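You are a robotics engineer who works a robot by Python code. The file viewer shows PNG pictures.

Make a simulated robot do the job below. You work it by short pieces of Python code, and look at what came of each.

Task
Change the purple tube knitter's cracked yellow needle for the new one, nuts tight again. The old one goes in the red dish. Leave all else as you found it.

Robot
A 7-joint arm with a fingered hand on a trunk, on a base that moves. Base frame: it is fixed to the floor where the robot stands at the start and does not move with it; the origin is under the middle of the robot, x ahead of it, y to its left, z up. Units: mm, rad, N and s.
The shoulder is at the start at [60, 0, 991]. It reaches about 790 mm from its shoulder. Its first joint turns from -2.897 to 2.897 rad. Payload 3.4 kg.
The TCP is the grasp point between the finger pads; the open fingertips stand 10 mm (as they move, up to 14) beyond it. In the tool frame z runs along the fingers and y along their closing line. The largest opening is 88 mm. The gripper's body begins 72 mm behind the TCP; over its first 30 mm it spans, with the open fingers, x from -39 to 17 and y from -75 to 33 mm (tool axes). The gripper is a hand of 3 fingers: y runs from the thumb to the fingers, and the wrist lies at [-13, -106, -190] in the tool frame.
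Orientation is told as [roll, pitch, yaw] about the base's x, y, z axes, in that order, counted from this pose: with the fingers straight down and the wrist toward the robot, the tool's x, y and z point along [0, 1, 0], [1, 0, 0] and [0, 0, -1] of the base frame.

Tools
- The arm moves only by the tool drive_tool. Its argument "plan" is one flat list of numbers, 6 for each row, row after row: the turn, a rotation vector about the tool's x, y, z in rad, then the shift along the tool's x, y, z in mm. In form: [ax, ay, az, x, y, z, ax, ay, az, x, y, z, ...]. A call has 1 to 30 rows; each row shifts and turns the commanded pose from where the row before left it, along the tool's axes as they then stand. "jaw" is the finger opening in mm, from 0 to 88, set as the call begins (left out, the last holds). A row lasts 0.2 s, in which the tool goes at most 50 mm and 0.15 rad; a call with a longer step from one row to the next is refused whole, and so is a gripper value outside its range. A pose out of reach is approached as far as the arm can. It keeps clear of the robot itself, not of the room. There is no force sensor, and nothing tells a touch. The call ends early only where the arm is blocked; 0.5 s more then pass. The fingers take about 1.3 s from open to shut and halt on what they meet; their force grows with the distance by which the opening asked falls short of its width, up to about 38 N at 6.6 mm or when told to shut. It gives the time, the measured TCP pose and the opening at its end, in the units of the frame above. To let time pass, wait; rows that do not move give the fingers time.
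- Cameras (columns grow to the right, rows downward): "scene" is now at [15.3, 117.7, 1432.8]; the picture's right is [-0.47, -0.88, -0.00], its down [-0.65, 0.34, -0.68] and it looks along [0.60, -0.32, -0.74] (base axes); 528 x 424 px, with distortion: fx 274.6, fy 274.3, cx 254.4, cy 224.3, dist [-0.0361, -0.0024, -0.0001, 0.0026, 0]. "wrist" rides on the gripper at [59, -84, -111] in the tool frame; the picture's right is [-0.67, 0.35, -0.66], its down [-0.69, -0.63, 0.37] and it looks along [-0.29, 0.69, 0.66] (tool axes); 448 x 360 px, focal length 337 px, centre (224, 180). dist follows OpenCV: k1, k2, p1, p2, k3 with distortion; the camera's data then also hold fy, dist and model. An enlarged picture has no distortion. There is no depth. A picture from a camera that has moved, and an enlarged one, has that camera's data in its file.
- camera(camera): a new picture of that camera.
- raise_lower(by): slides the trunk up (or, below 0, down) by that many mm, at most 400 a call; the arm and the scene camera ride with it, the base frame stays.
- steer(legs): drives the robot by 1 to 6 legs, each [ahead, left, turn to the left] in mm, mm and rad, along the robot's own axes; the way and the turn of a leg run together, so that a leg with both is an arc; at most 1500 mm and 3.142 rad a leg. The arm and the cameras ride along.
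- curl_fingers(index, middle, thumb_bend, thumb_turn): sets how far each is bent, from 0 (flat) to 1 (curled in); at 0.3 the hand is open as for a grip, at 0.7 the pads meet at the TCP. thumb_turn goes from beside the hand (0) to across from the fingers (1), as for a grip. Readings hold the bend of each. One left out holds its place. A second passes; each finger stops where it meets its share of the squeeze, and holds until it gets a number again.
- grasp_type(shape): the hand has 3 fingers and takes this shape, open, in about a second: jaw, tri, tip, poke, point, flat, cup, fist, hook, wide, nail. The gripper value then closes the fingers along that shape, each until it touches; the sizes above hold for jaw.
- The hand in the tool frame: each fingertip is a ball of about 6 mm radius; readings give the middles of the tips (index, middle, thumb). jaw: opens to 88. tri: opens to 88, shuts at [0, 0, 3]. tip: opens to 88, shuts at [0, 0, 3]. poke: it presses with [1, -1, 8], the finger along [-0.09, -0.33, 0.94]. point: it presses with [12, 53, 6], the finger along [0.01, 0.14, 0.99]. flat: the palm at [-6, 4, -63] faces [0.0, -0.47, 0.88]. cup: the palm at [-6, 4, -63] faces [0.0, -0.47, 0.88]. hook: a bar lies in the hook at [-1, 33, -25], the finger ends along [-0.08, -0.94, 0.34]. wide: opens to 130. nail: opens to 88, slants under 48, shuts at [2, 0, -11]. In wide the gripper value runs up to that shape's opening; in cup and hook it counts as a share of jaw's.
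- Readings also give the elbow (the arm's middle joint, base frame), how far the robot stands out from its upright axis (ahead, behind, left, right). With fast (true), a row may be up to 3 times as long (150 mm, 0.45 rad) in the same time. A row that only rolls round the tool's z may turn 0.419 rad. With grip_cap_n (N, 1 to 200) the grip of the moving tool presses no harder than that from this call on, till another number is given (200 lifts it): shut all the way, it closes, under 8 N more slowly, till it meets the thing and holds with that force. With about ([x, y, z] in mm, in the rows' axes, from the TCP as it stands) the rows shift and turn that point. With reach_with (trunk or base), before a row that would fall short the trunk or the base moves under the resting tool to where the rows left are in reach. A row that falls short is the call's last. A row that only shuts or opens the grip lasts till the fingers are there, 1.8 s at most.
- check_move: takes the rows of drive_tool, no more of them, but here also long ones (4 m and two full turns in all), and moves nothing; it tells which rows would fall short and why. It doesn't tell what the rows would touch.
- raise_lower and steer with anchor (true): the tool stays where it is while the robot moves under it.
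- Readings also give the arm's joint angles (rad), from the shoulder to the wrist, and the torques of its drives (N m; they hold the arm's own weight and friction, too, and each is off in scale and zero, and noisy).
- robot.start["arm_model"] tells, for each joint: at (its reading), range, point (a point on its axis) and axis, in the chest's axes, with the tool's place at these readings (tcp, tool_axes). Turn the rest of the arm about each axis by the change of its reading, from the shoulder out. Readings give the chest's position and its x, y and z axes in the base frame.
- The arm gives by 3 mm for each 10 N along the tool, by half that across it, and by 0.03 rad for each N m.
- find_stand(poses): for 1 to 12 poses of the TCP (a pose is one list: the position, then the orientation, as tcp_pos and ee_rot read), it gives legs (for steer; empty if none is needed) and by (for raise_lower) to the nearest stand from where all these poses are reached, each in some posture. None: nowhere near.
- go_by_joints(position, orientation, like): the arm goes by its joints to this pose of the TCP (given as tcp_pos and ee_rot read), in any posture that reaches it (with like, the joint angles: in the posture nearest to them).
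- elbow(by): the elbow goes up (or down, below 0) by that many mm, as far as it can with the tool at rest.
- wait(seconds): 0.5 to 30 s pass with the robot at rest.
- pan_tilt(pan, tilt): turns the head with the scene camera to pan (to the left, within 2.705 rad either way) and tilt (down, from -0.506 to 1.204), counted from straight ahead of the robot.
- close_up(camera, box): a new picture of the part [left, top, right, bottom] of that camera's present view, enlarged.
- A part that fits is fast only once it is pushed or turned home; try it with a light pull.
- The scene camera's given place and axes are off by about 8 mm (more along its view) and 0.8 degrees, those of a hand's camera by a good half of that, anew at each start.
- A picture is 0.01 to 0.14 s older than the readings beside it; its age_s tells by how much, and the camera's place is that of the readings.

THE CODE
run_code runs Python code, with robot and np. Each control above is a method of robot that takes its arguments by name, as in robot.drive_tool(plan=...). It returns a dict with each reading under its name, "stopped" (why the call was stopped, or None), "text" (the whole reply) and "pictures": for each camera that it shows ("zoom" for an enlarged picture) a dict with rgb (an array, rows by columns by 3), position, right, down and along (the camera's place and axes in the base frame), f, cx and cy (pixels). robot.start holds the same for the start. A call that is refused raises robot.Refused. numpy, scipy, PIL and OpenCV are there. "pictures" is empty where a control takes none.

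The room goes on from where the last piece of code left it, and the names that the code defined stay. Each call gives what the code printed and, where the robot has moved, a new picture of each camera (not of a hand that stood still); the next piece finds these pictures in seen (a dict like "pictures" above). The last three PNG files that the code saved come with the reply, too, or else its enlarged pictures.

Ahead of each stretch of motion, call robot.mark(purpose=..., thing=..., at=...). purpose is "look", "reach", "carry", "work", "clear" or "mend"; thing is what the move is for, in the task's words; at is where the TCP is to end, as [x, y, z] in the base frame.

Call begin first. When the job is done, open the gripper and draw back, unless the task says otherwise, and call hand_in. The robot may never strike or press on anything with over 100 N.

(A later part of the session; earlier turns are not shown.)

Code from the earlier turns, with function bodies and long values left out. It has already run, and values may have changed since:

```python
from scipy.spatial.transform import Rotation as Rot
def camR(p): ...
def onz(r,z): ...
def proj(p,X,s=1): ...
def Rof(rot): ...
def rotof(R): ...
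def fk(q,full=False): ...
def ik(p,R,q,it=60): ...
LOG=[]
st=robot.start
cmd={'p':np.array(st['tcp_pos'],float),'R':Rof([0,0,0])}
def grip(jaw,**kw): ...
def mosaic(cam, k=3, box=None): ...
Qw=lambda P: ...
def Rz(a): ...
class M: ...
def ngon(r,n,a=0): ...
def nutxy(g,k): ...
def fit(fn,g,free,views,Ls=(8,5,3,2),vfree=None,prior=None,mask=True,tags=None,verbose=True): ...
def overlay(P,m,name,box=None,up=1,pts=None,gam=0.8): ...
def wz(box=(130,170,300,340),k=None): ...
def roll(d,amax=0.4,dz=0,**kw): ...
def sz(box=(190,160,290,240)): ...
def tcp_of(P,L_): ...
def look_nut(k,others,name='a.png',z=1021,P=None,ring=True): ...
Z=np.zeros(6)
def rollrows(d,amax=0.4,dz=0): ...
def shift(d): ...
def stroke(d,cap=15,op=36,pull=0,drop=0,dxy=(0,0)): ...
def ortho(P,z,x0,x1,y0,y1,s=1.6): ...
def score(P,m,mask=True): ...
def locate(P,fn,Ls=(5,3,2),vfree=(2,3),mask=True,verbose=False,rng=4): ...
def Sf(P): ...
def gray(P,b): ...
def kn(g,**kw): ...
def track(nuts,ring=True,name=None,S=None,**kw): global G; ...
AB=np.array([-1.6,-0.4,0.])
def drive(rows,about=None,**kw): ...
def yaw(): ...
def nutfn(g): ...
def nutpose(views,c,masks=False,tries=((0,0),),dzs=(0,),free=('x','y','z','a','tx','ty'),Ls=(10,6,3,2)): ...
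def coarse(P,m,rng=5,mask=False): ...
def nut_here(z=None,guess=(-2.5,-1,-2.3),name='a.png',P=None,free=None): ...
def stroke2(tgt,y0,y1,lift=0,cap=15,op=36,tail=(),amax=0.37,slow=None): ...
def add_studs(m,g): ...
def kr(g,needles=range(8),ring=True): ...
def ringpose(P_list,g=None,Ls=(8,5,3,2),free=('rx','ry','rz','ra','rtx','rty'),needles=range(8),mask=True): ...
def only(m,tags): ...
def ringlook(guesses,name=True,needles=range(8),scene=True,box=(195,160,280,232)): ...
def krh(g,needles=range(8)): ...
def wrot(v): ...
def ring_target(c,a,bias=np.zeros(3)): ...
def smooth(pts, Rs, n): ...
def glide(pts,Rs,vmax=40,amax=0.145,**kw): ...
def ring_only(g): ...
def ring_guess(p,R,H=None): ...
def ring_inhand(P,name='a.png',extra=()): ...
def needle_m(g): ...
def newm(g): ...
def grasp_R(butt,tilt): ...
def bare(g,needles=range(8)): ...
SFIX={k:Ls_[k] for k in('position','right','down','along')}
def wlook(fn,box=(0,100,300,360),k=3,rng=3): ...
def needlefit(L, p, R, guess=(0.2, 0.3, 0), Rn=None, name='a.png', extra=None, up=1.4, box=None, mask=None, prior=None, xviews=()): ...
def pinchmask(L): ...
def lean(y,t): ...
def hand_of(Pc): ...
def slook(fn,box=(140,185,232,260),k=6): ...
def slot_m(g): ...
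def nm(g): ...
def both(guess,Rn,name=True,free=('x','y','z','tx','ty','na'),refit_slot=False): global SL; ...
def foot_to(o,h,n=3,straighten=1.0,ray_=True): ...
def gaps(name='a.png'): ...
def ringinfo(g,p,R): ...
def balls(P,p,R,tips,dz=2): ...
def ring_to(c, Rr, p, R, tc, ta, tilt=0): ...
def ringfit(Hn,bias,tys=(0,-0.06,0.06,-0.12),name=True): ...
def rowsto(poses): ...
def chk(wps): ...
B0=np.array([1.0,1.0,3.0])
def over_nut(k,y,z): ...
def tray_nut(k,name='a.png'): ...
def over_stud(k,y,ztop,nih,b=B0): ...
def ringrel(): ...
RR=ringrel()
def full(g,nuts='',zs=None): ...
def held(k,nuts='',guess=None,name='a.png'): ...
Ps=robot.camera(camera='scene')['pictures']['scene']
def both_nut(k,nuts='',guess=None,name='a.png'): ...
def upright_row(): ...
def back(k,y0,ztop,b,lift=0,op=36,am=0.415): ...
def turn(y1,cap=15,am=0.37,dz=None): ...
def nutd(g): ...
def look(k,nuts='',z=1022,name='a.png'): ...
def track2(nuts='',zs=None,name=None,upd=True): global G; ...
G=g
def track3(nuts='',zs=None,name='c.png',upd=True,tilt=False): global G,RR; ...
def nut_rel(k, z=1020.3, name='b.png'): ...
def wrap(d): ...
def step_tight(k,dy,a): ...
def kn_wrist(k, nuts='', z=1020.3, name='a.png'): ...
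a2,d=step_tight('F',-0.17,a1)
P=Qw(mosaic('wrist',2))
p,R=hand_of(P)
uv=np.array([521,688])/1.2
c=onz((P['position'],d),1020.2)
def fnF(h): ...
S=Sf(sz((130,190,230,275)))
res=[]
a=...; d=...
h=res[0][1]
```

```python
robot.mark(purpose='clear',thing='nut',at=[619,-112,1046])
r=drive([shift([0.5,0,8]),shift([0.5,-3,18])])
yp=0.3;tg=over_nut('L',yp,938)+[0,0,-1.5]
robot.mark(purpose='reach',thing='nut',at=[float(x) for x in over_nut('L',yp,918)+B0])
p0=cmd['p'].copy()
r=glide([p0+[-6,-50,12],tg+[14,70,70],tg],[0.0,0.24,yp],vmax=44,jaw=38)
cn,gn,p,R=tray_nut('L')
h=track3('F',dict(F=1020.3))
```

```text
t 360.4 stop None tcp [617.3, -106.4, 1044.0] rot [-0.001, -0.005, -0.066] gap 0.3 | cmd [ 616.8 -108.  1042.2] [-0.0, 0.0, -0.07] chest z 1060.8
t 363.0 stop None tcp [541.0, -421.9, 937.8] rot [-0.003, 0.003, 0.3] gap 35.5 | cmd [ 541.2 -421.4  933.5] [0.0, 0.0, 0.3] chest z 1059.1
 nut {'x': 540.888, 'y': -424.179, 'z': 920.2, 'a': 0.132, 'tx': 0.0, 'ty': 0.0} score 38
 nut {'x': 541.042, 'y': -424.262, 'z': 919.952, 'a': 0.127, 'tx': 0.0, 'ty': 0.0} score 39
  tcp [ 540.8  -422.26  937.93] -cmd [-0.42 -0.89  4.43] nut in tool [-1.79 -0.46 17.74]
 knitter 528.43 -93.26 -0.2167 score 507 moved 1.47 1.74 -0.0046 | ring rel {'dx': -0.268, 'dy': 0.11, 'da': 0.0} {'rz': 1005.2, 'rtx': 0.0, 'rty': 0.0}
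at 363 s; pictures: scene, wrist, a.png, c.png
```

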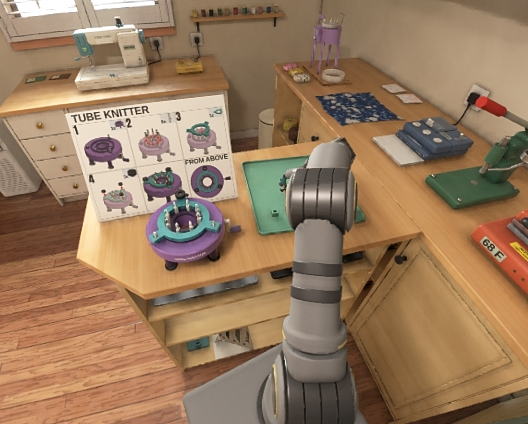

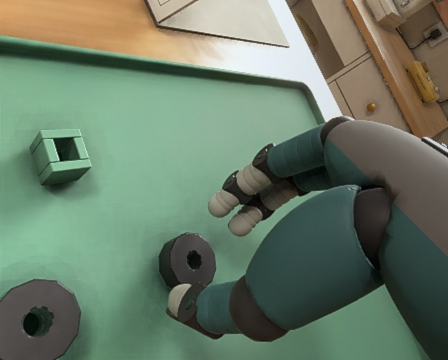

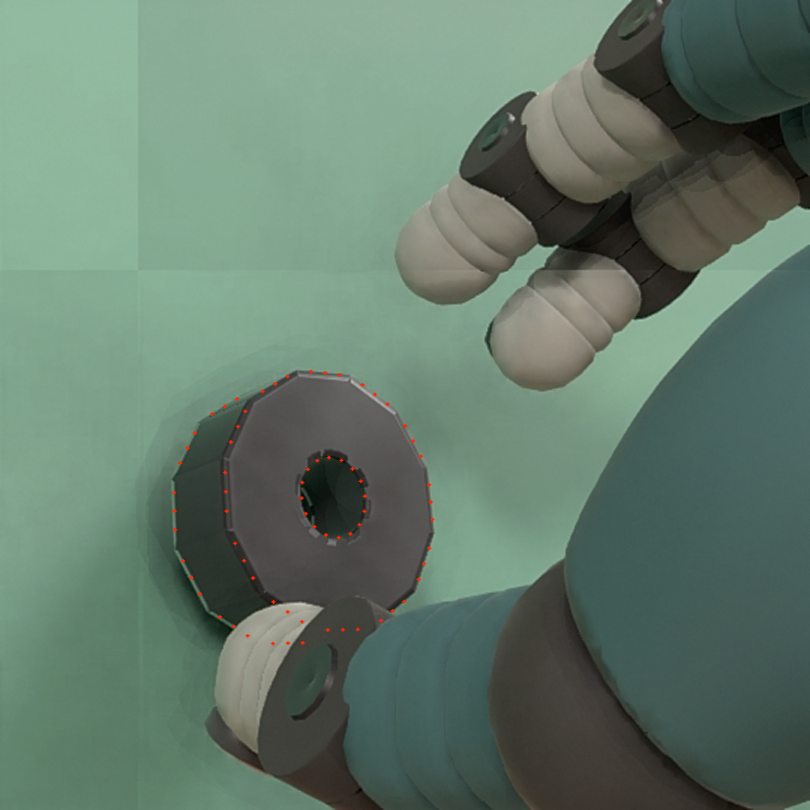

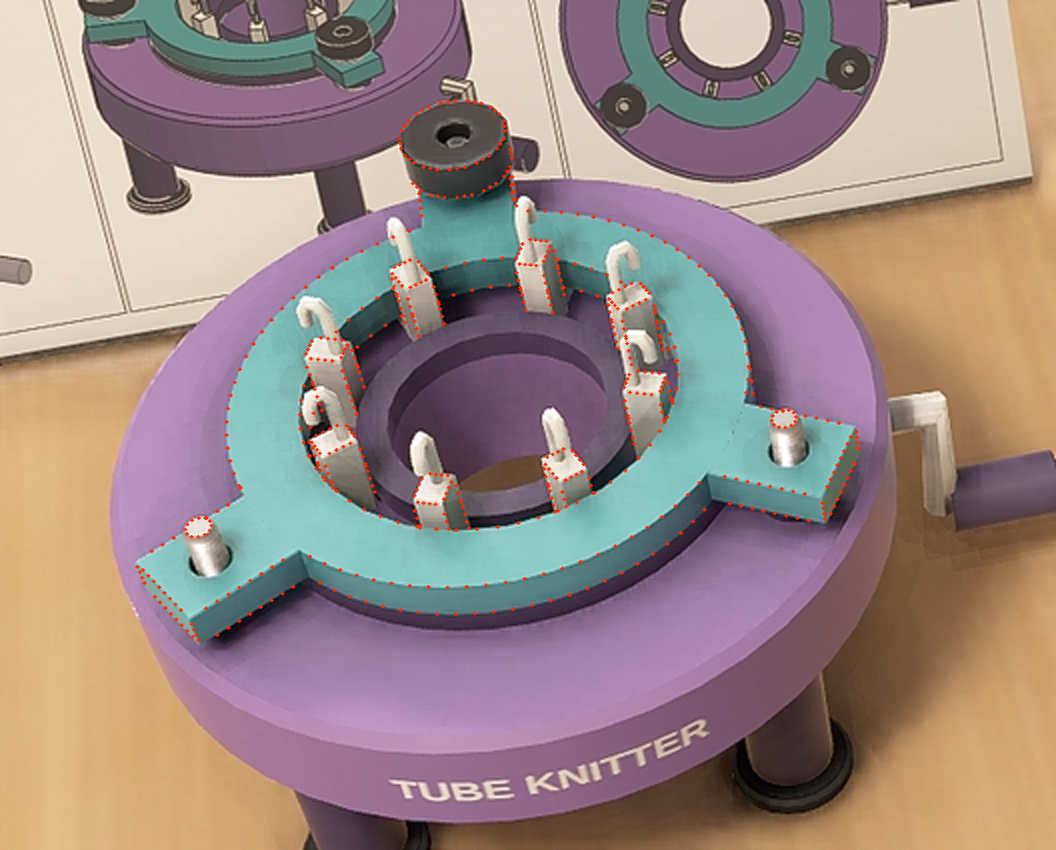

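```python
def pick(cn,p,R,k,dz=-1.6):
    t=R.T@(cn-p);d=R@(t-np.array([-2.2,-0.8,dz]))
    r=drive([shift(d*[1,1,0.45]),shift(d*[0,0,0.38]),shift(d*[0,0,0.17])])
    robot.mark(purpose='carry',thing='nut',at=[float(x) for x in np.r_[nutxy(G,k),1022]])
    r=grip(0,grip_cap_n=15);print(r['fingertips'])
    return nut_here(guess=(-2.2,-0.8,-2.3),free=('x','y','z','a','tx','ty'))
gn,t=pick(cn,p,R,'L');NIH=t.copy()
y0=1.65;tg=over_stud('L',y0,1038,NIH,np.array([1.5,1.5,2.8]));p0=cmd['p'].copy()
pts=[p0+[0,1,30],p0+[-12,90,125],np.array([512,-190,1062]),tg+[2,-35,26],tg];Rs=[0.3,0.62,1.05,1.55,y0]
for n in range(8,30):
    rows=np.array(smooth(pts,Rs,n))
    if np.linalg.norm(rows[:,3:],axis=1).max()<=44 and np.linalg.norm(rows[:,:3],axis=1).max()<=0.145: break
print(n,robot.check_move(plan=[float(x) for x in rows.ravel()])['text'])
if abs(t[0]+2.5)<2.5 and abs(t[2]+3)<3 and st['finger_gap']>14:
    r=drive(list(rows));print(r['fingertips'])
    o=both_nut('L','F')
```

```text
t 364.1 stop None tcp [542.7, -421.1, 916.2] rot [-0.003, 0.003, 0.299] gap 35.5 | cmd [ 541.4 -421.   914.2] [0.0, 0.0, 0.3] chest z 1059.1
t 365.3 stop None tcp [542.7, -421.1, 916.1] rot [-0.003, 0.003, 0.299] gap 18.8 | cmd [ 541.4 -421.   914.2] [0.0, 0.0, 0.3] chest z 1059.1
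[[4.9, 14.1, 3.6], [-9.4, 16.0, 3.8], [0.0, -15.6, 1.7]]
 nut {'x': 542.848, 'y': -423.476, 'z': 922.328, 'a': 0.173, 'tx': 0.005, 'ty': 0.074} score 30
  tcp [ 543.18 -421.48  917.07] nut in tool [-1.83 -0.93 -5.25]
15 every row is in reach
fingertips at the last pose, as now bent (base frame): [[496.0, -6.0, 1027.0], [509.0, -3.0, 1027.0], [503.0, -35.0, 1029.0]]
t 368.9 stop None tcp [503.3, -18.7, 1031.0] rot [-0.002, 0.006, 1.652] gap 17.7 | cmd [ 501.3  -19.3 1030. ] [0.0, 0.0, 1.65] chest z 1061.1
[[5.4, 12.7, 2.9], [-10.5, 15.1, 3.4], [0.0, -15.6, 1.7]]
 nut {'x': 508.017, 'y': -17.685, 'z': 1037.49, 'a': 0.473, 'tx': -0.074, 'ty': 0.028} score 36
  score 65 tcp [ 504.95  -16.41 1032.25] -cmd [3.6  2.85 2.3 ] rot [  -1.   13. 1650.] 
  nut in tool [-2.96 -1.59 -5.22] top off stud [3.27 0.85] bottom off [ 2.85 -0.26] bottom z 1022.5
 nut {'x': 508.582, 'y': -16.619, 'z': 1036.167, 'a': -0.031, 'tx': -0.06, 'ty': 0.025} score 46
  2 views: in tool [-3.61 -0.55 -3.91] top off [3.83 1.92] bottom off [3.46 1.01] bottom z 1021.2
at 369 s; pictures: scene, wrist, a.png, b.png, c.png
```

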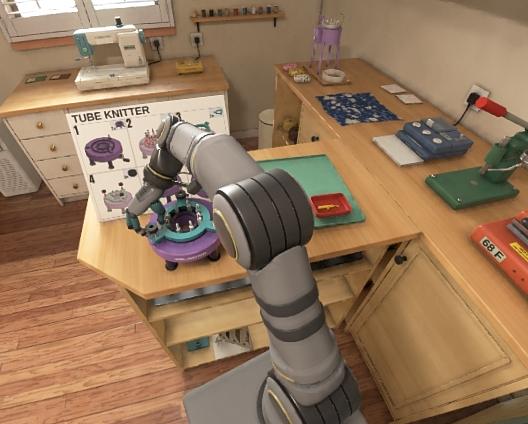

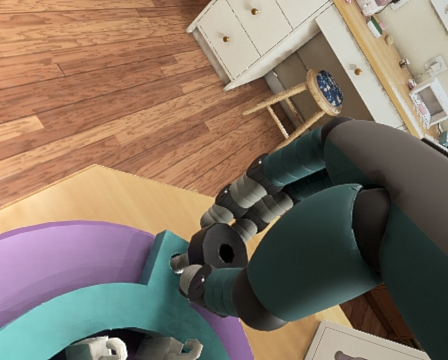

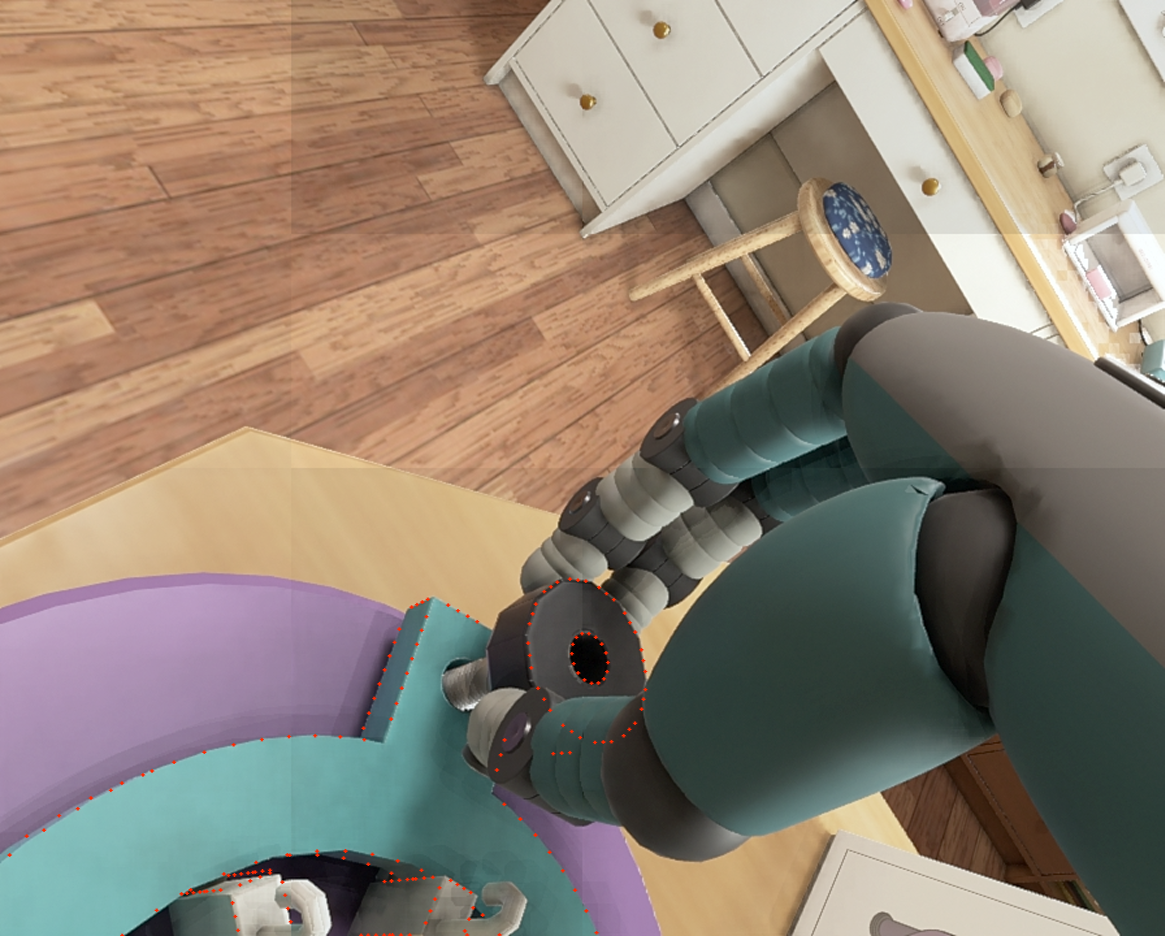

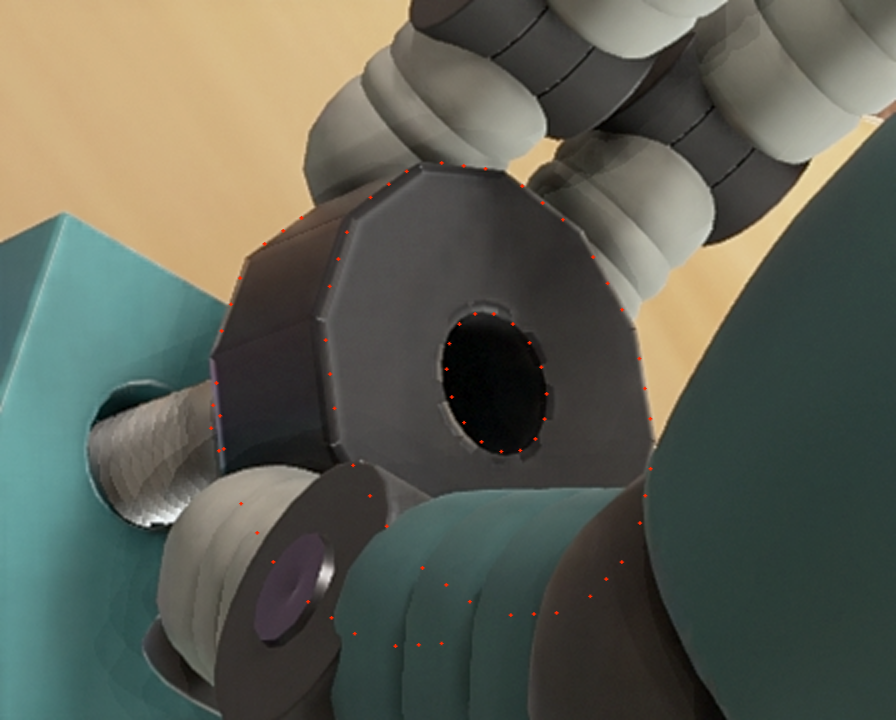

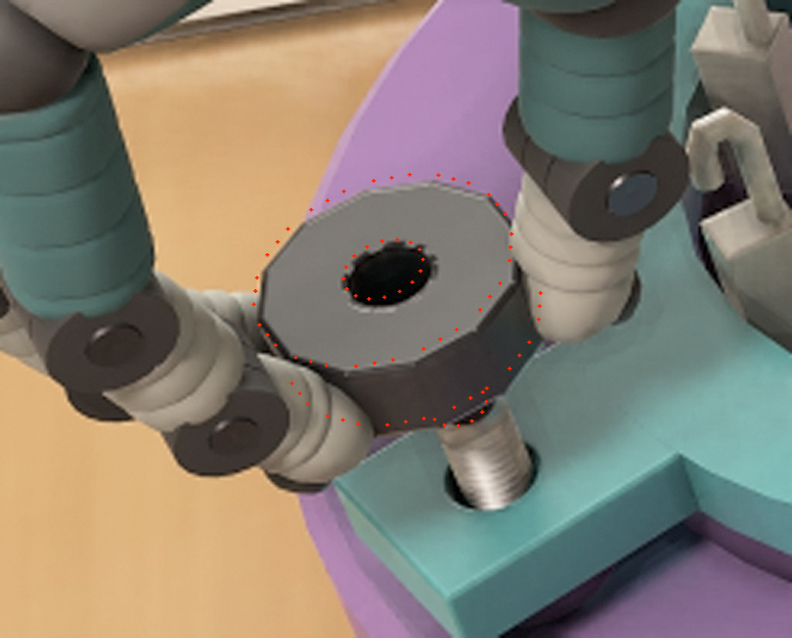

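```python
def local_model(k,nuts,gn=None,cam=None):
    m=full(G,nuts);s=nutxy(G,k)
    hc=np.array([G['cx']+RR['dx'],G['cy']+RR['dy']])+G['Rn']*np.array([np.cos(G['a']+RR['da']+'FLR'.index(k)*2*np.pi/3),np.sin(G['a']+RR['da']+'FLR'.index(k)*2*np.pi/3)])
    m.circle(4.9,1005.25,t=np.r_[hc,0],tag='hole',n=24)
    if gn is not None: m.S+=nutfn(gn).S
    return m
def both2(k,nuts,o,name=True):
    g0=o.get('g2',o['g']);s=nutxy(G,k)
    u=proj(Sf(Ps),np.array([np.r_[s,1018]]))[0]
    Zs=Sf(sz((u[0]-22,u[1]-20,u[0]+22,u[1]+16)))
    Pw=mosaic('wrist',4,(60,190,290,360));Pw.update({q:o['Lw'][q] for q in SFIX})
    m=local_model(k,nuts,g0)
    _,vs=fit(lambda g:m,{},[],[Zs],Ls=(8,5,3,2),vfree=(0.6,0.05),verbose=False);Zs=vs[0]
    _,vw=fit(lambda g:m,{},[],[Pw],Ls=(10,6,4,2),vfree=(2,1),verbose=False);Pw=vw[0]
    print('  scene shift',Zs['position']-SFIX['position'],round(score(Zs,m)),'wrist shift',Pw['position']-o['Lw']['position'],round(score(Pw,m)))
    def nn(g):
        m=M();R_=Rot.from_rotvec([g['tx'],g['ty'],0]).as_matrix();c=np.array([g['x'],g['y'],g['z']]);m.prism(ngon(G['nr'],12,g['a']),-G['nh'],0,R_,c,'nut',vert=False,n=6);m.circle(4.2,0,R_,c,n=20);return m
    best=None
    for dx,dy,dz in ((0,0,0),(-1,0,0),(0,-1,1),(-1,-1,1),(0,0,-1)):
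        g=dict(g0);g['x']+=dx;g['y']+=dy;g['z']+=dz
        g,_=fit(nn,g,['x','y','z','a','tx','ty'],[Pw,Zs],Ls=(14,9,6,3,2),mask=False,verbose=False);sc=[score(v,nn(g),False) for v in (Pw,Zs)]
        if best is None or sum(sc)>sum(best[0]): best=(sc,g)
    sc,g=best;p,R=hand_of(Pw);c=np.array([g['x'],g['y'],g['z']]);n=Rot.from_rotvec([g['tx'],g['ty'],0]).as_matrix()[:,2];b=c-15*n
    print('  scores',np.round(sc),'tilt',round(g['tx'],3),round(g['ty'],3),'tcp-cmd',p-cmd['p'],'in tool',R.T@(c-p),'\n  top off',c[:2]-s,'bottom off',b[:2]-s,'top z',round(c[2],1),'bottom z',round(b[2],1))
    if name:
        m=local_model(k,nuts,g);overlay(Pw,m,'a.png',up=1.1);overlay(Pw,nn(g),'b.png',up=1.1);m.E+=nn(g).E;m.S=[x for x in m.S];mm=nn(g);overlay(Zs,mm,'c.png',up=1.6,pts=[np.r_[s,1016.5],np.r_[s,1005.2]])
    return dict(o,g2=g,c2=c,n2=n,b2=b,p=p,R=R)
o=both2('L','F',o)
```

```text
scene shift [0.51 0.7  0.45] 83 wrist shift [-0.09 -0.03 -0.03] 55
  scores [41. 62.] tilt -0.023 0.031 tcp-cmd [3.49 2.82 2.26] in tool [-3.9  -0.23 -3.16] 
  top off [3.99 2.21] bottom off [3.52 1.86] top z 1035.4 bottom z 1020.4
at 369 s; pictures: a.png, b.png, c.png
```

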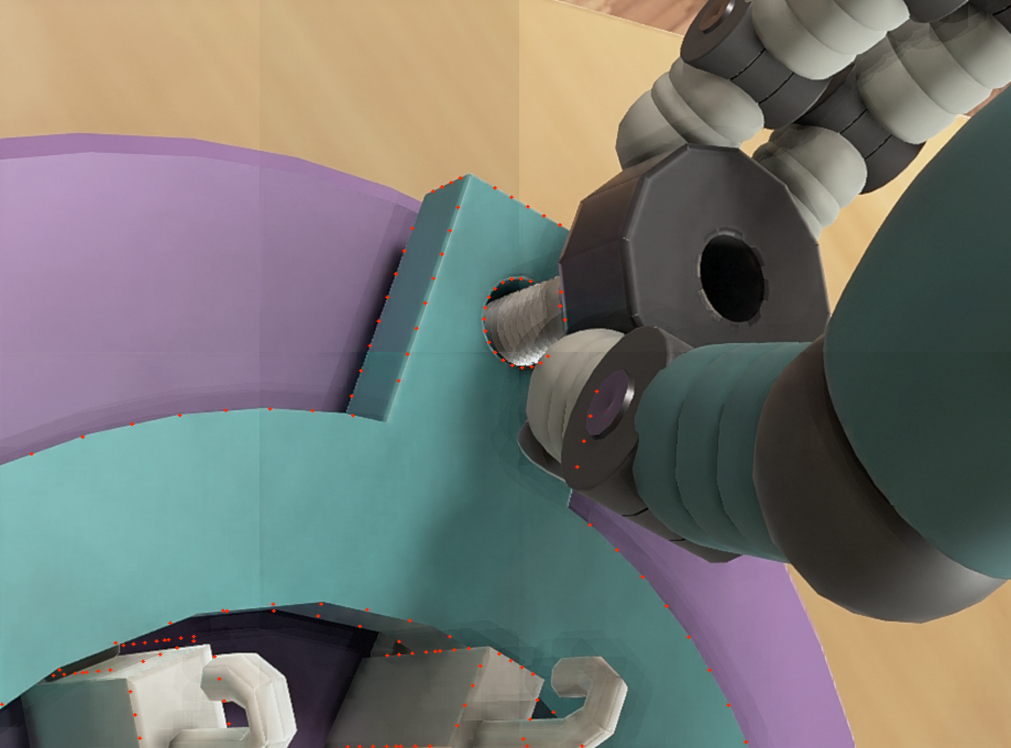

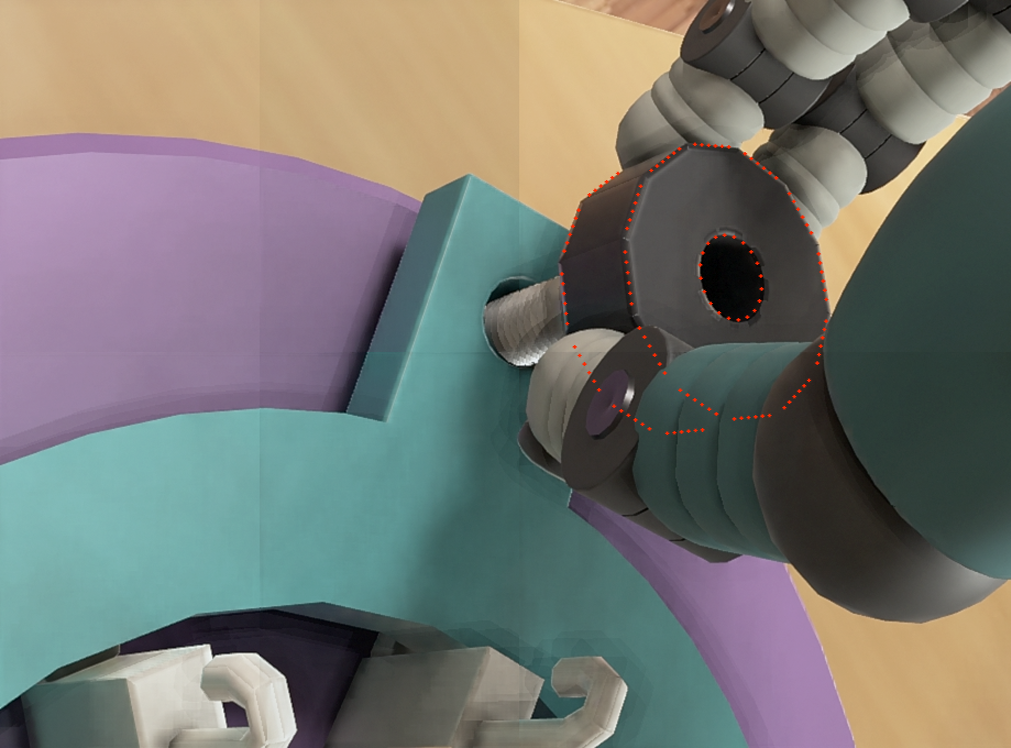

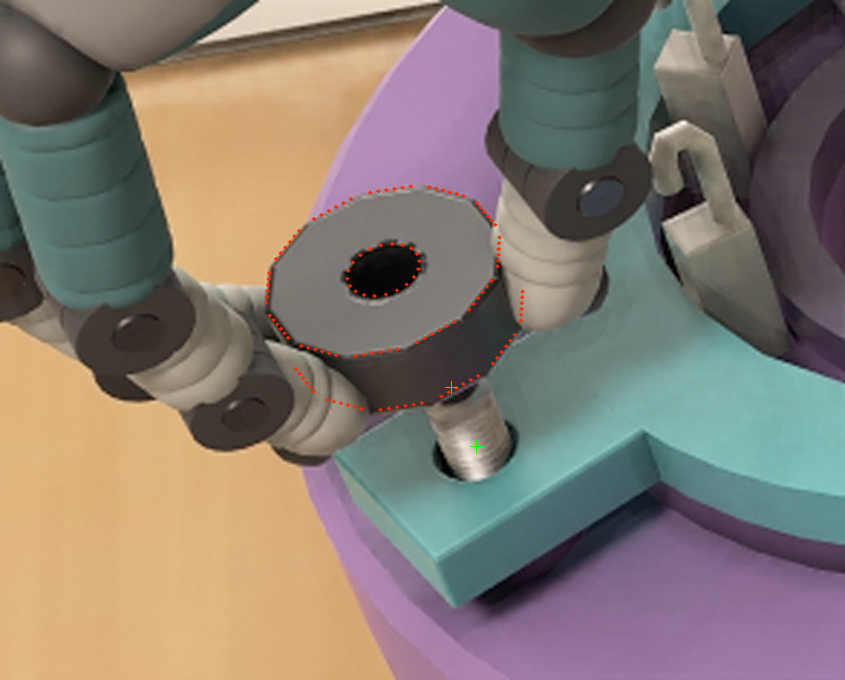

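```python
def set_on(k,o,zb=1014.8,kt=1.0):
    b=o['b2'];ab=o['R'].T@(b-o['p']);off=np.r_[nutxy(G,k)-b[:2],0];rv=-kt*np.array([o['g2']['tx'],o['g2']['ty'],0])
    d1=min(0,1019.3-b[2]);rows=[wrot(rv)+shift(off+[0,0,d1])];R1=cmd['R']@Rot.from_rotvec(rows[0][:3]).as_matrix()
    rows+=[np.r_[0,0,0,R1.T@[0,0,(zb-b[2]-d1)/2]]]*2
    return drive(rows,about=ab)
NIH=o['R'].T@(o['c2']-o['p'])
r=set_on('L',o);print(r['fingertips'])
o=held('L','F',name=None);o=both2('L','F',o)
```

```text
t 369.9 stop None tcp [498.3, -21.4, 1024.6] rot [-0.035, -0.014, 1.651] gap 17.7 | cmd [ 497.5  -21.4 1024.3] [-0.033, -0.021, 1.65] chest z 1061.1
[[5.4, 12.7, 2.9], [-10.5, 15.1, 3.4], [0.0, -15.6, 1.7]]
 nut {'x': 503.118, 'y': -20.328, 'z': 1031.325, 'a': -0.031, 'tx': -0.037, 'ty': -0.012} score 35
  score 61 tcp [ 500.02  -19.01 1026.13] -cmd [2.56 2.39 1.88] rot [ -36.  -12. 1650.] 
  nut in tool [-3.17 -1.5  -5.1 ] top off stud [-1.63 -1.79] bottom off [-1.45 -2.34] bottom z 1016.3
  scene shift [0.85 0.65 0.18] 71 wrist shift [-0.07  0.53  0.06] 44
  scores [42. 69.] tilt -0.033 -0.021 tcp-cmd [2.49 2.52 1.61] in tool [-3.9  -0.15 -3.49] 
  top off [-1.03 -0.22] bottom off [-0.72 -0.71] top z 1029.5 bottom z 1014.5
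at 370 s; pictures: scene, wrist, a.png, b.png, c.png
```

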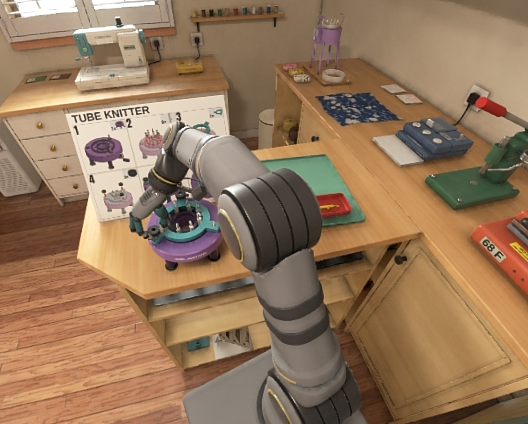

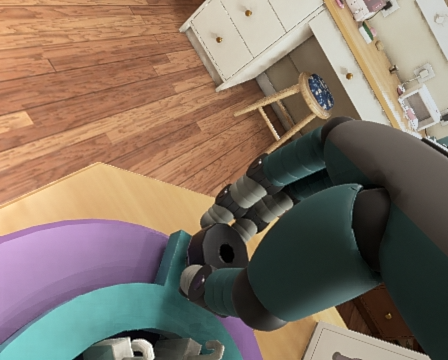

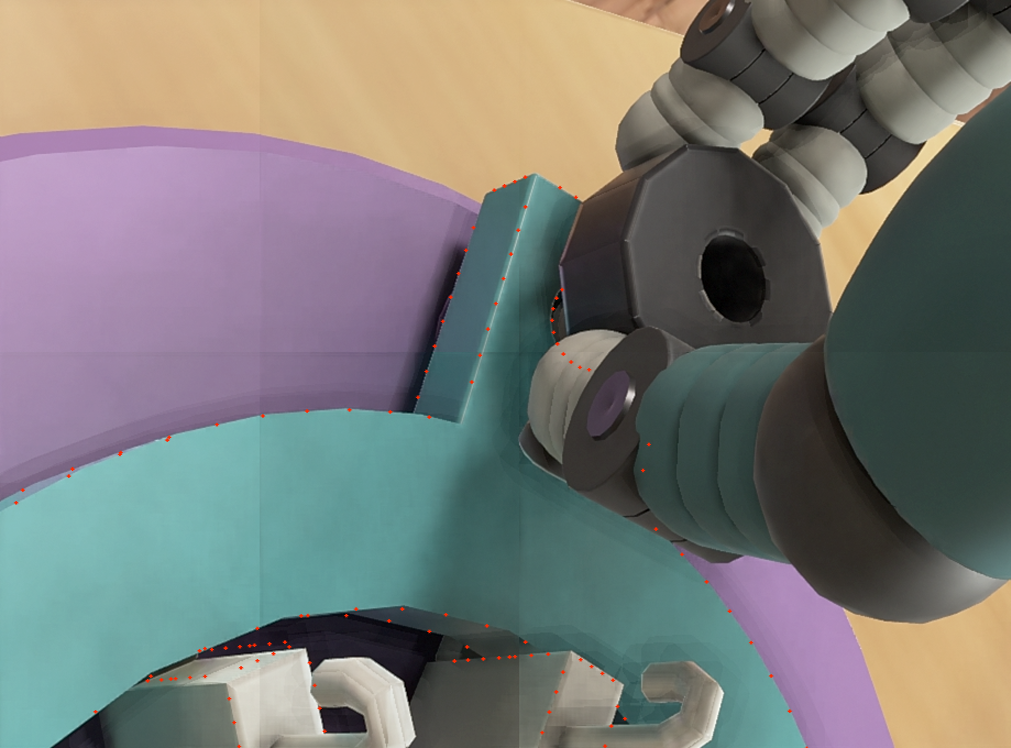

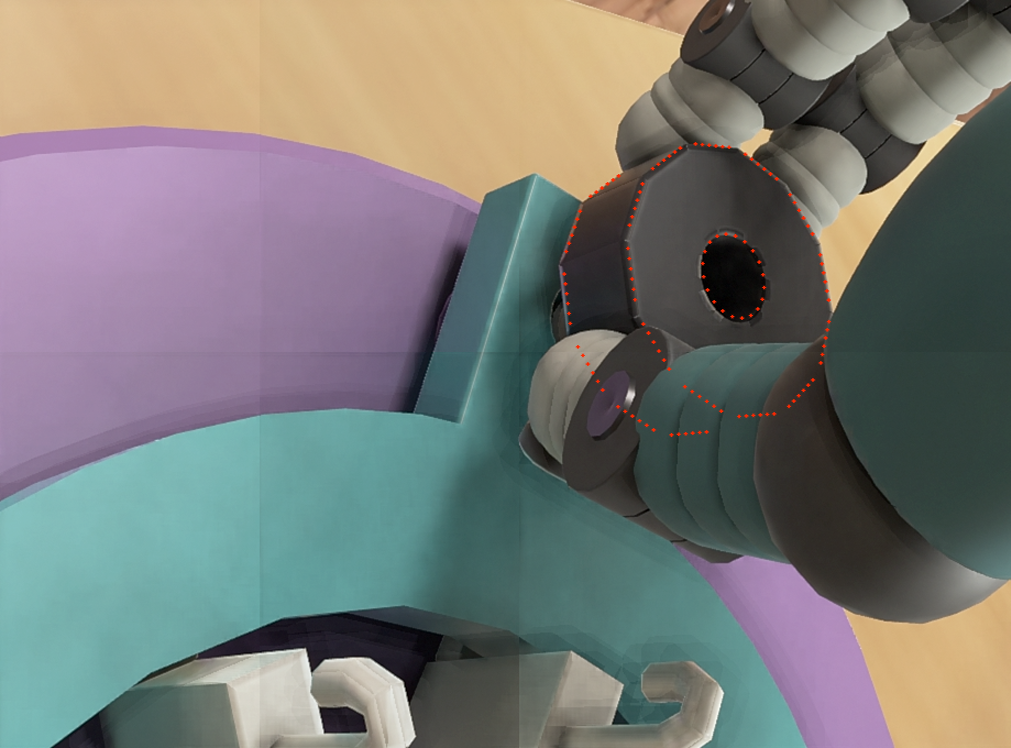

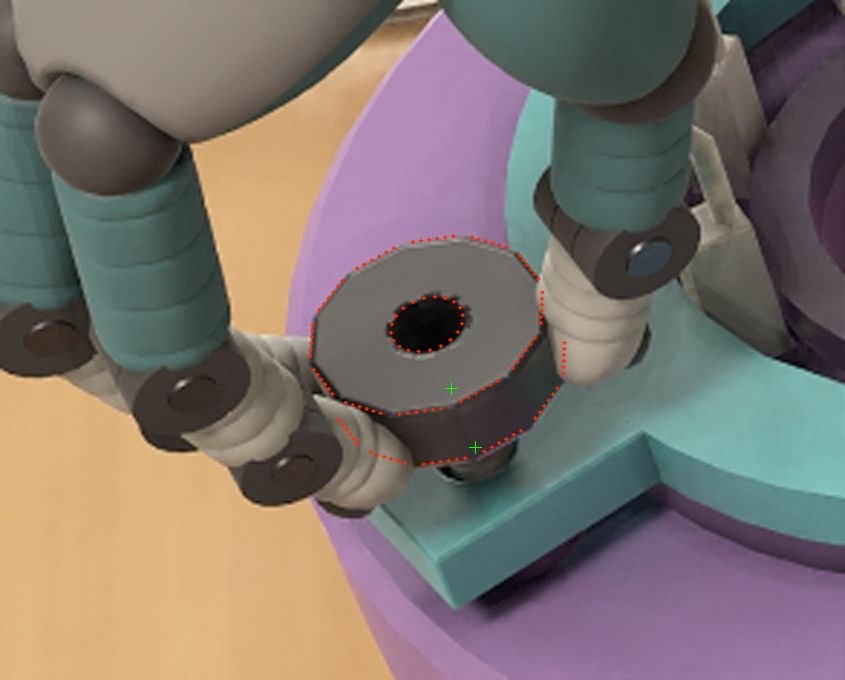

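```python
NIH=o['R'].T@(o['c2']-o['p'])
r=drive([shift([0.8,0.7,-2.6]),shift([0,0,-3.6])]);print(r['fingertips'])
o=held('L','F',name=None);o=both2('L','F',o)
```

```text
t 370.6 stop None tcp [499.2, -20.7, 1019.5] rot [-0.035, -0.014, 1.651] gap 17.7 | cmd [ 498.3  -20.7 1018.1] [-0.033, -0.021, 1.65] chest z 1061.2
[[5.4, 12.7, 2.9], [-10.5, 15.1, 3.4], [-1.1, -15.6, 1.5]]
 nut {'x': 503.885, 'y': -20.288, 'z': 1026.212, 'a': -0.036, 'tx': -0.052, 'ty': 0.008} score 33
  score 55 tcp [ 500.75  -18.7  1020.5 ] -cmd [2.49 2.   2.45] rot [ -36.   -7. 1649.] 
  nut in tool [-3.21 -1.79 -5.61] top off stud [-0.86 -1.75] bottom off [-0.99 -2.53] bottom z 1011.2
  scene shift [0.54 0.68 0.25] 56 wrist shift [-0.03  0.6   0.01] 40
  scores [47. 67.] tilt -0.03 0.01 tcp-cmd [2.46 2.15 2.1 ] in tool [-4.13 -0.26 -3.81] 
  top off [-0.03  0.03] bottom off [-0.18 -0.42] top z 1024.1 bottom z 1009.1
at 371 s; pictures: scene, wrist, a.png, b.png, c.png
```

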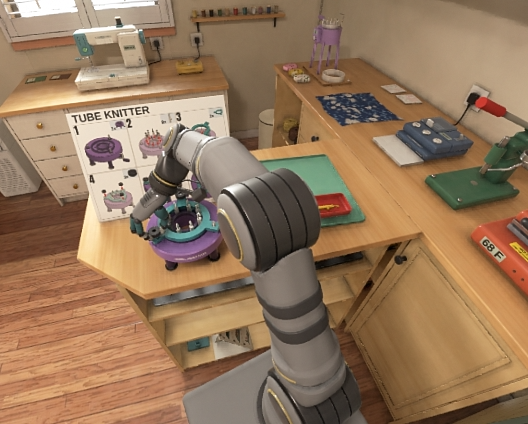

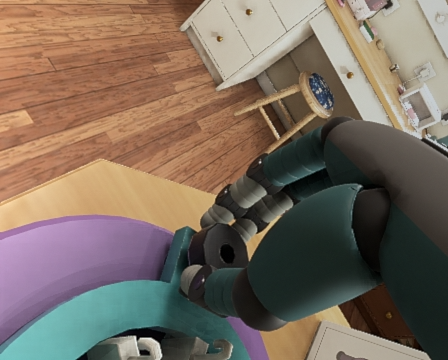

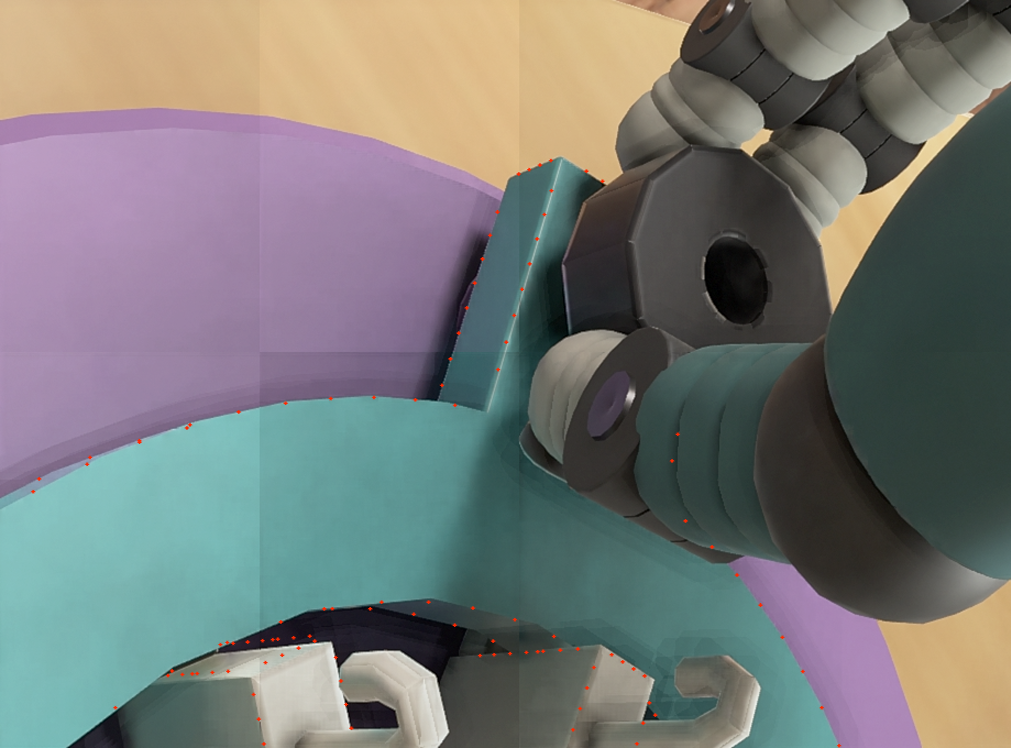

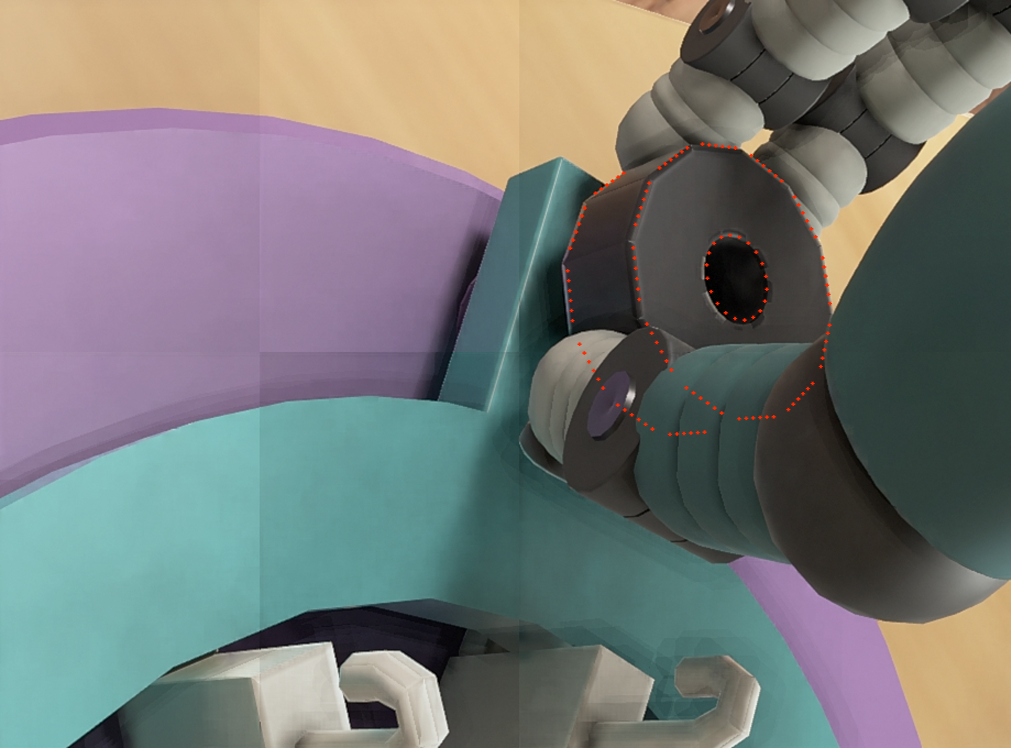

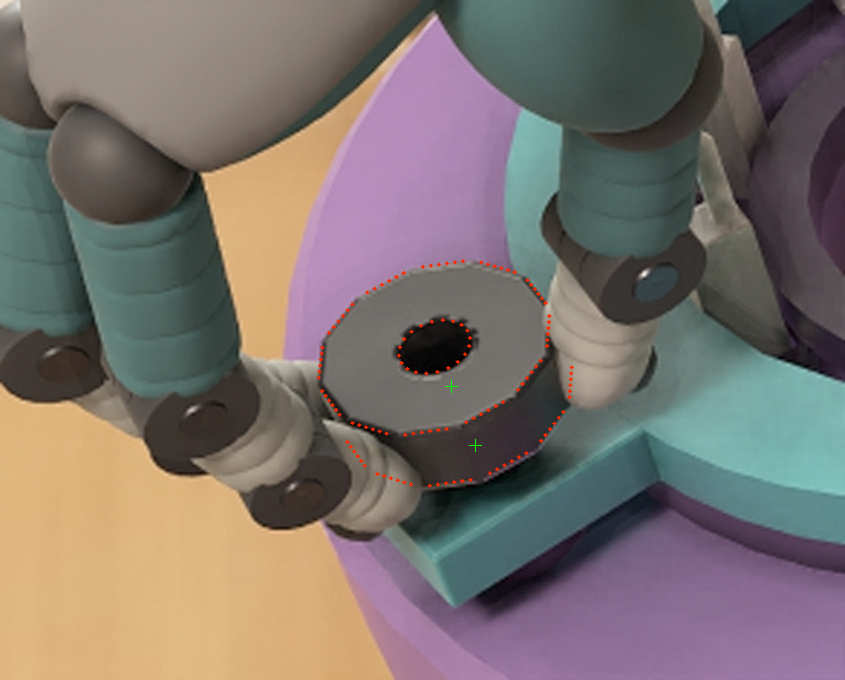

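```python
def jointpath(k,ys,q=None):
    q=np.array(q or st['joint angles']);ch=np.array(st['chest position']);prev=None
    for y in ys:
        R_=Rof([0,0,y]);q,e=ik(np.r_[nutxy(G,k),1019]-R_@AB-ch,R_,q)
        print(round(y,2),q.round(2).tolist(),round(e,4),'max rate',None if prev is None else round(np.abs(q-prev[0]).max()/abs(y-prev[1]),2));prev=(q.copy(),y)
print(st['joint angles'])
jointpath('L',np.linspace(1.65,-0.36,11))
print(chk([(cmd['p'],1.65),(cmd['p'],0.6),(cmd['p'],-0.36),(cmd['p'],0.6),(cmd['p'],1.65)]))
```

```text
[-0.086, 0.398, -0.052, 1.539, 0.716, 1.286, -1.866]
1.65 [-0.2, 1.17, 0.26, 0.25, 0.09, 2.01, -2.6] 0.3882 max rate None
1.45 [-0.06, 1.02, 0.43, 0.58, 0.08, 2.01, -2.39] 0.1536 max rate 1.68
1.25 [0.02, 0.93, 0.44, 0.76, 0.17, 1.98, -2.24] 0.0 max rate 0.89
1.05 [0.09, 0.84, 0.44, 0.92, 0.25, 1.83, -2.12] 0.0001 max rate 0.77
0.85 [0.14, 0.75, 0.43, 1.07, 0.33, 1.68, -2.01] 0.0 max rate 0.75
0.64 [0.19, 0.66, 0.42, 1.22, 0.41, 1.53, -1.91] 0.0 max rate 0.74
0.44 [0.23, 0.56, 0.4, 1.36, 0.49, 1.38, -1.81] 0.0 max rate 0.74
0.24 [0.25, 0.47, 0.39, 1.49, 0.56, 1.24, -1.71] 0.0 max rate 0.73
0.04 [0.26, 0.38, 0.37, 1.62, 0.62, 1.09, -1.61] 0.0 max rate 0.73
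-0.16 [0.26, 0.29, 0.35, 1.73, 0.67, 0.95, -1.49] 0.0001 max rate 0.73
-0.36 [0.24, 0.21, 0.34, 1.83, 0.69, 0.8, -1.35] 0.0 max rate 0.73
every row is in reach
fingertips at the last pose, as now bent (base frame): [[492.0, -8.0, 1016.0], [507.0, -4.0, 1016.0], [501.0, -37.0, 1017.0]]
at 371 s; pictures: scene, wrist
```

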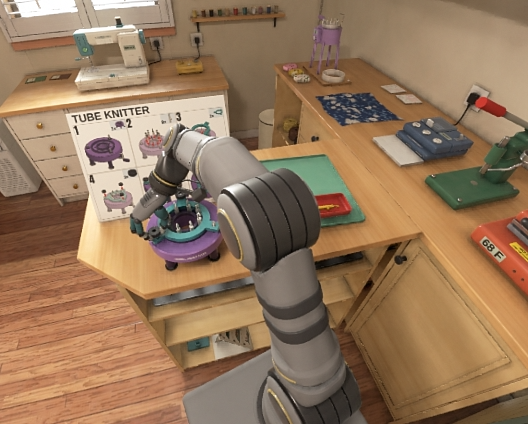

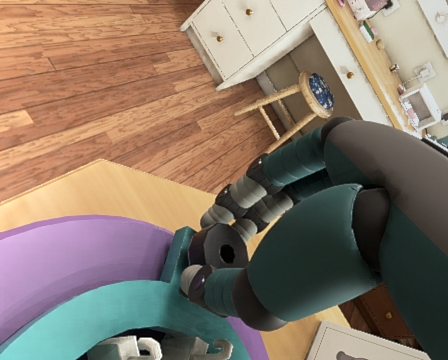

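```python
am=robot.start['arm_model'];print({k:v for k,v in am.items() if k not in('joints',)} if isinstance(am,dict) else am)
ta=np.array(am['tool_axes'])
for cand in (ta,ta.T):
    R0=cand;x,Rq=fk(np.array(st['joint angles']));print(x+np.array(st['chest position']),rotof(Rq))
```

```text
{'at': [0.60196, -0.08063, -0.62797, 1.43292, 0.55693, 1.53903, -1.18438], 'range': [[-2.86234, 2.86234], [-1.46608, 2.05949], [-2.56563, 2.56563], [0.03491, 2.56563], [-2.86234, 2.86234], [-2.00713, 2.00713], [-3.00197, 3.00197]], 'point': [[60.7, -0.1, -153.2], [60.8, -0.1, 0.3], [55.7, 3.4, 78.2], [55.1, -20.5, 262.1], [83.1, -106.6, 315.6], [150.7, -302.2, 358.0], [192.7, -302.2, 302.1]], 'axis': [[-0.0008, 0.0001, -1.0], [0.5663, 0.8242, -0.0003], [-0.0655, 0.0454, 0.9968], [0.941, 0.3353, 0.0466], [0.3199, -0.9259, 0.201], [0.7403, 0.3767, 0.5568], [0.6011, 0.0, -0.7992]], 'slides': [False, False, False, False, False, False, False], 'tcp': [256.4, -289.5, 168.1], 'tool_axes': [[0.0001, 1.0, 0.0], [1.0, -0.0001, -0.0009], [-0.0009, 0.0, -1.0]]}
[ 499.71  -20.75 1020.18] [-0.04 -0.02  1.65]
[ 499.71  -20.75 1020.18] [-0.04 -0.01  1.65]
at 371 s; pictures: none, as the robot has not moved
```

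```python
R0=ta.T
jointpath('L',np.linspace(1.65,-0.36,11));print()
jointpath('R',np.linspace(0.16,-2.04,12),q=[-0.447, 0.024, -0.337, 2.063, -0.658, 0.635, 1.122])
```

```text
1.65 [-0.1, 0.44, -0.05, 1.48, 0.69, 1.32, -1.82] 0.0 max rate None
1.45 [-0.12, 0.36, -0.08, 1.6, 0.73, 1.17, -1.69] 0.0001 max rate 0.71
1.25 [-0.15, 0.28, -0.1, 1.71, 0.75, 1.03, -1.55] 0.0001 max rate 0.73
1.05 [-0.19, 0.21, -0.12, 1.8, 0.74, 0.88, -1.38] 0.0 max rate 0.85
0.85 [-0.24, 0.15, -0.13, 1.88, 0.68, 0.73, -1.16] 0.0 max rate 1.08
0.64 [-0.31, 0.1, -0.15, 1.94, 0.56, 0.59, -0.87] 0.0 max rate 1.46
0.44 [-0.38, 0.06, -0.17, 1.98, 0.32, 0.49, -0.46] 0.0 max rate 2.04
0.24 [-0.46, 0.05, -0.19, 2.0, -0.03, 0.45, 0.06] 0.0 max rate 2.58
0.04 [-0.53, 0.05, -0.2, 1.99, -0.36, 0.5, 0.56] 0.0001 max rate 2.5
-0.16 [-0.59, 0.08, -0.2, 1.96, -0.56, 0.61, 0.94] 0.0 max rate 1.9
-0.36 [-0.64, 0.12, -0.2, 1.91, -0.66, 0.75, 1.22] 0.0 max rate 1.36

0.16 [-0.62, -0.15, -0.68, 2.17, 0.12, 0.46, -0.34] 0.0 max rate None
-0.04 [-0.48, -0.15, -0.48, 2.19, -0.19, 0.44, 0.16] 0.0 max rate 2.51
-0.24 [-0.37, -0.14, -0.31, 2.19, -0.46, 0.5, 0.63] 0.0001 max rate 2.32
-0.44 [-0.33, -0.11, -0.21, 2.16, -0.63, 0.61, 0.99] 0.0 max rate 1.83
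-0.64 [-0.32, -0.06, -0.15, 2.12, -0.72, 0.74, 1.27] 0.0 max rate 1.37
-0.84 [-0.33, -0.01, -0.12, 2.06, -0.74, 0.88, 1.48] 0.0 max rate 1.06
-1.04 [-0.35, 0.06, -0.11, 1.98, -0.73, 1.03, 1.65] 0.0 max rate 0.86
-1.24 [-0.36, 0.14, -0.1, 1.89, -0.7, 1.16, 1.8] 0.0 max rate 0.74
-1.44 [-0.36, 0.21, -0.11, 1.8, -0.65, 1.29, 1.93] 0.0001 max rate 0.66
-1.64 [-0.36, 0.29, -0.12, 1.69, -0.58, 1.41, 2.05] 0.0 max rate 0.61
-1.84 [-0.36, 0.36, -0.14, 1.59, -0.51, 1.53, 2.17] 0.0 max rate 0.59
-2.04 [-0.34, 0.44, -0.16, 1.49, -0.43, 1.63, 2.29] 0.0 max rate 0.59
at 371 s; pictures: none, as the robot has not moved
```

```python
SLOW=dict(L=(-0.36,0.55),R=(-0.5,0.2),F=None)
def rr(k,a,b,am,ams,dz=0):
    z=SLOW[k];cuts=[a]+([c for c in sorted(z,reverse=bool(b<a)) if min(a,b)+0.1<c<max(a,b)-0.1] if z else [])+[b];rows=[]
    for u_,v_ in zip(cuts,cuts[1:]):
        slow=z and z[0]-0.05<(u_+v_)/2<z[1]+0.05
        rows+=rollrows(v_-u_,ams if slow else am,dz=dz*(v_-u_)/(b-a))
    return rows
def back(k,y0,ztop,b,lift=0,op=36,depth=2.0):
    tgt=np.r_[nutxy(G,k),ztop-depth]-b
    d=tgt-(cmd['p']+cmd['R']@AB)+[0,0,lift]
    rows=[Z]+([shift(d)] if np.linalg.norm(d)>0.3 else [])+rr(k,yaw(),y0,0.415,0.31)+([np.r_[0,0,0,0,0,lift]] if lift else [])
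    return drive(rows,about=AB,jaw=op)
def turn(k,y1,cap=15,am=0.37,ams=0.25,dz=None):
    d=y1-yaw();dz=d*1.25/(2*np.pi) if dz is None else dz
    return drive([Z]+rr(k,yaw(),y1,am,min(am,ams),dz),about=AB,jaw=0,grip_cap_n=cap)
robot.mark(purpose='work',thing='nut',at=[float(x) for x in np.r_[nutxy(G,'L'),1019]])
q=o['R'].T@(np.r_[nutxy(G,'L'),o['p'][2]-2]-o['p']);print(q)
aL0=o['g2']['a']%(np.pi/6)
r=drive([upright_row()]+rr('L',1.65,-0.36,0.36,0.25,dz=-0.6),about=q);print(r['fingertips'])
o1=look('L','F',z=1023.6,name='c.png')
bL=np.array([2.4,2.0,2.3])
r=back('L',1.65,1023.6,bL)
o=look('L','F',z=1023.6);HL=[(o['z'],o['a'])];print(aL0,(aL0-2.01)%(np.pi/6))
```

```text
[-3.95 -0.31  2.14]
t 373.0 stop None tcp [504.5, -16.1, 1019.7] rot [0.002, -0.005, -0.356] gap 18.1 | cmd [ 504.   -17.1 1017.6] [0.0, 0.0, -0.36] chest z 1061.1
[[6.3, 12.6, 3.6], [-8.4, 16.5, 2.4], [-0.9, -14.8, 1.9]]
  reg 22 tcp-cmd [ 2.81  1.16 -0.1 ] reg-raw [ 1.8  0.3 -2.8] | nut z 1022.74 off [0.09 0.05] angle 0.108 score 67 in tool [-3.08 -0.91 -5.28]
t 376.1 stop None tcp [500.3, -20.5, 1020.7] rot [-0.002, 0.004, 1.651] gap 36.0 | cmd [ 500.7  -20.3 1019.3] [0.0, 0.0, 1.65] chest z 1061.1
  reg 57 tcp-cmd [1.4  2.68 2.33] reg-raw [ 0.3  3.  -0.2] | nut z 1023.67 off [ 0.18 -0.12] angle 0.101 score 83 in tool [-2.71 -1.3  -2.02]
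0.4752756197340674 0.03607194652896417
at 376 s; pictures: scene, wrist, c.png, a.png, b.png
```

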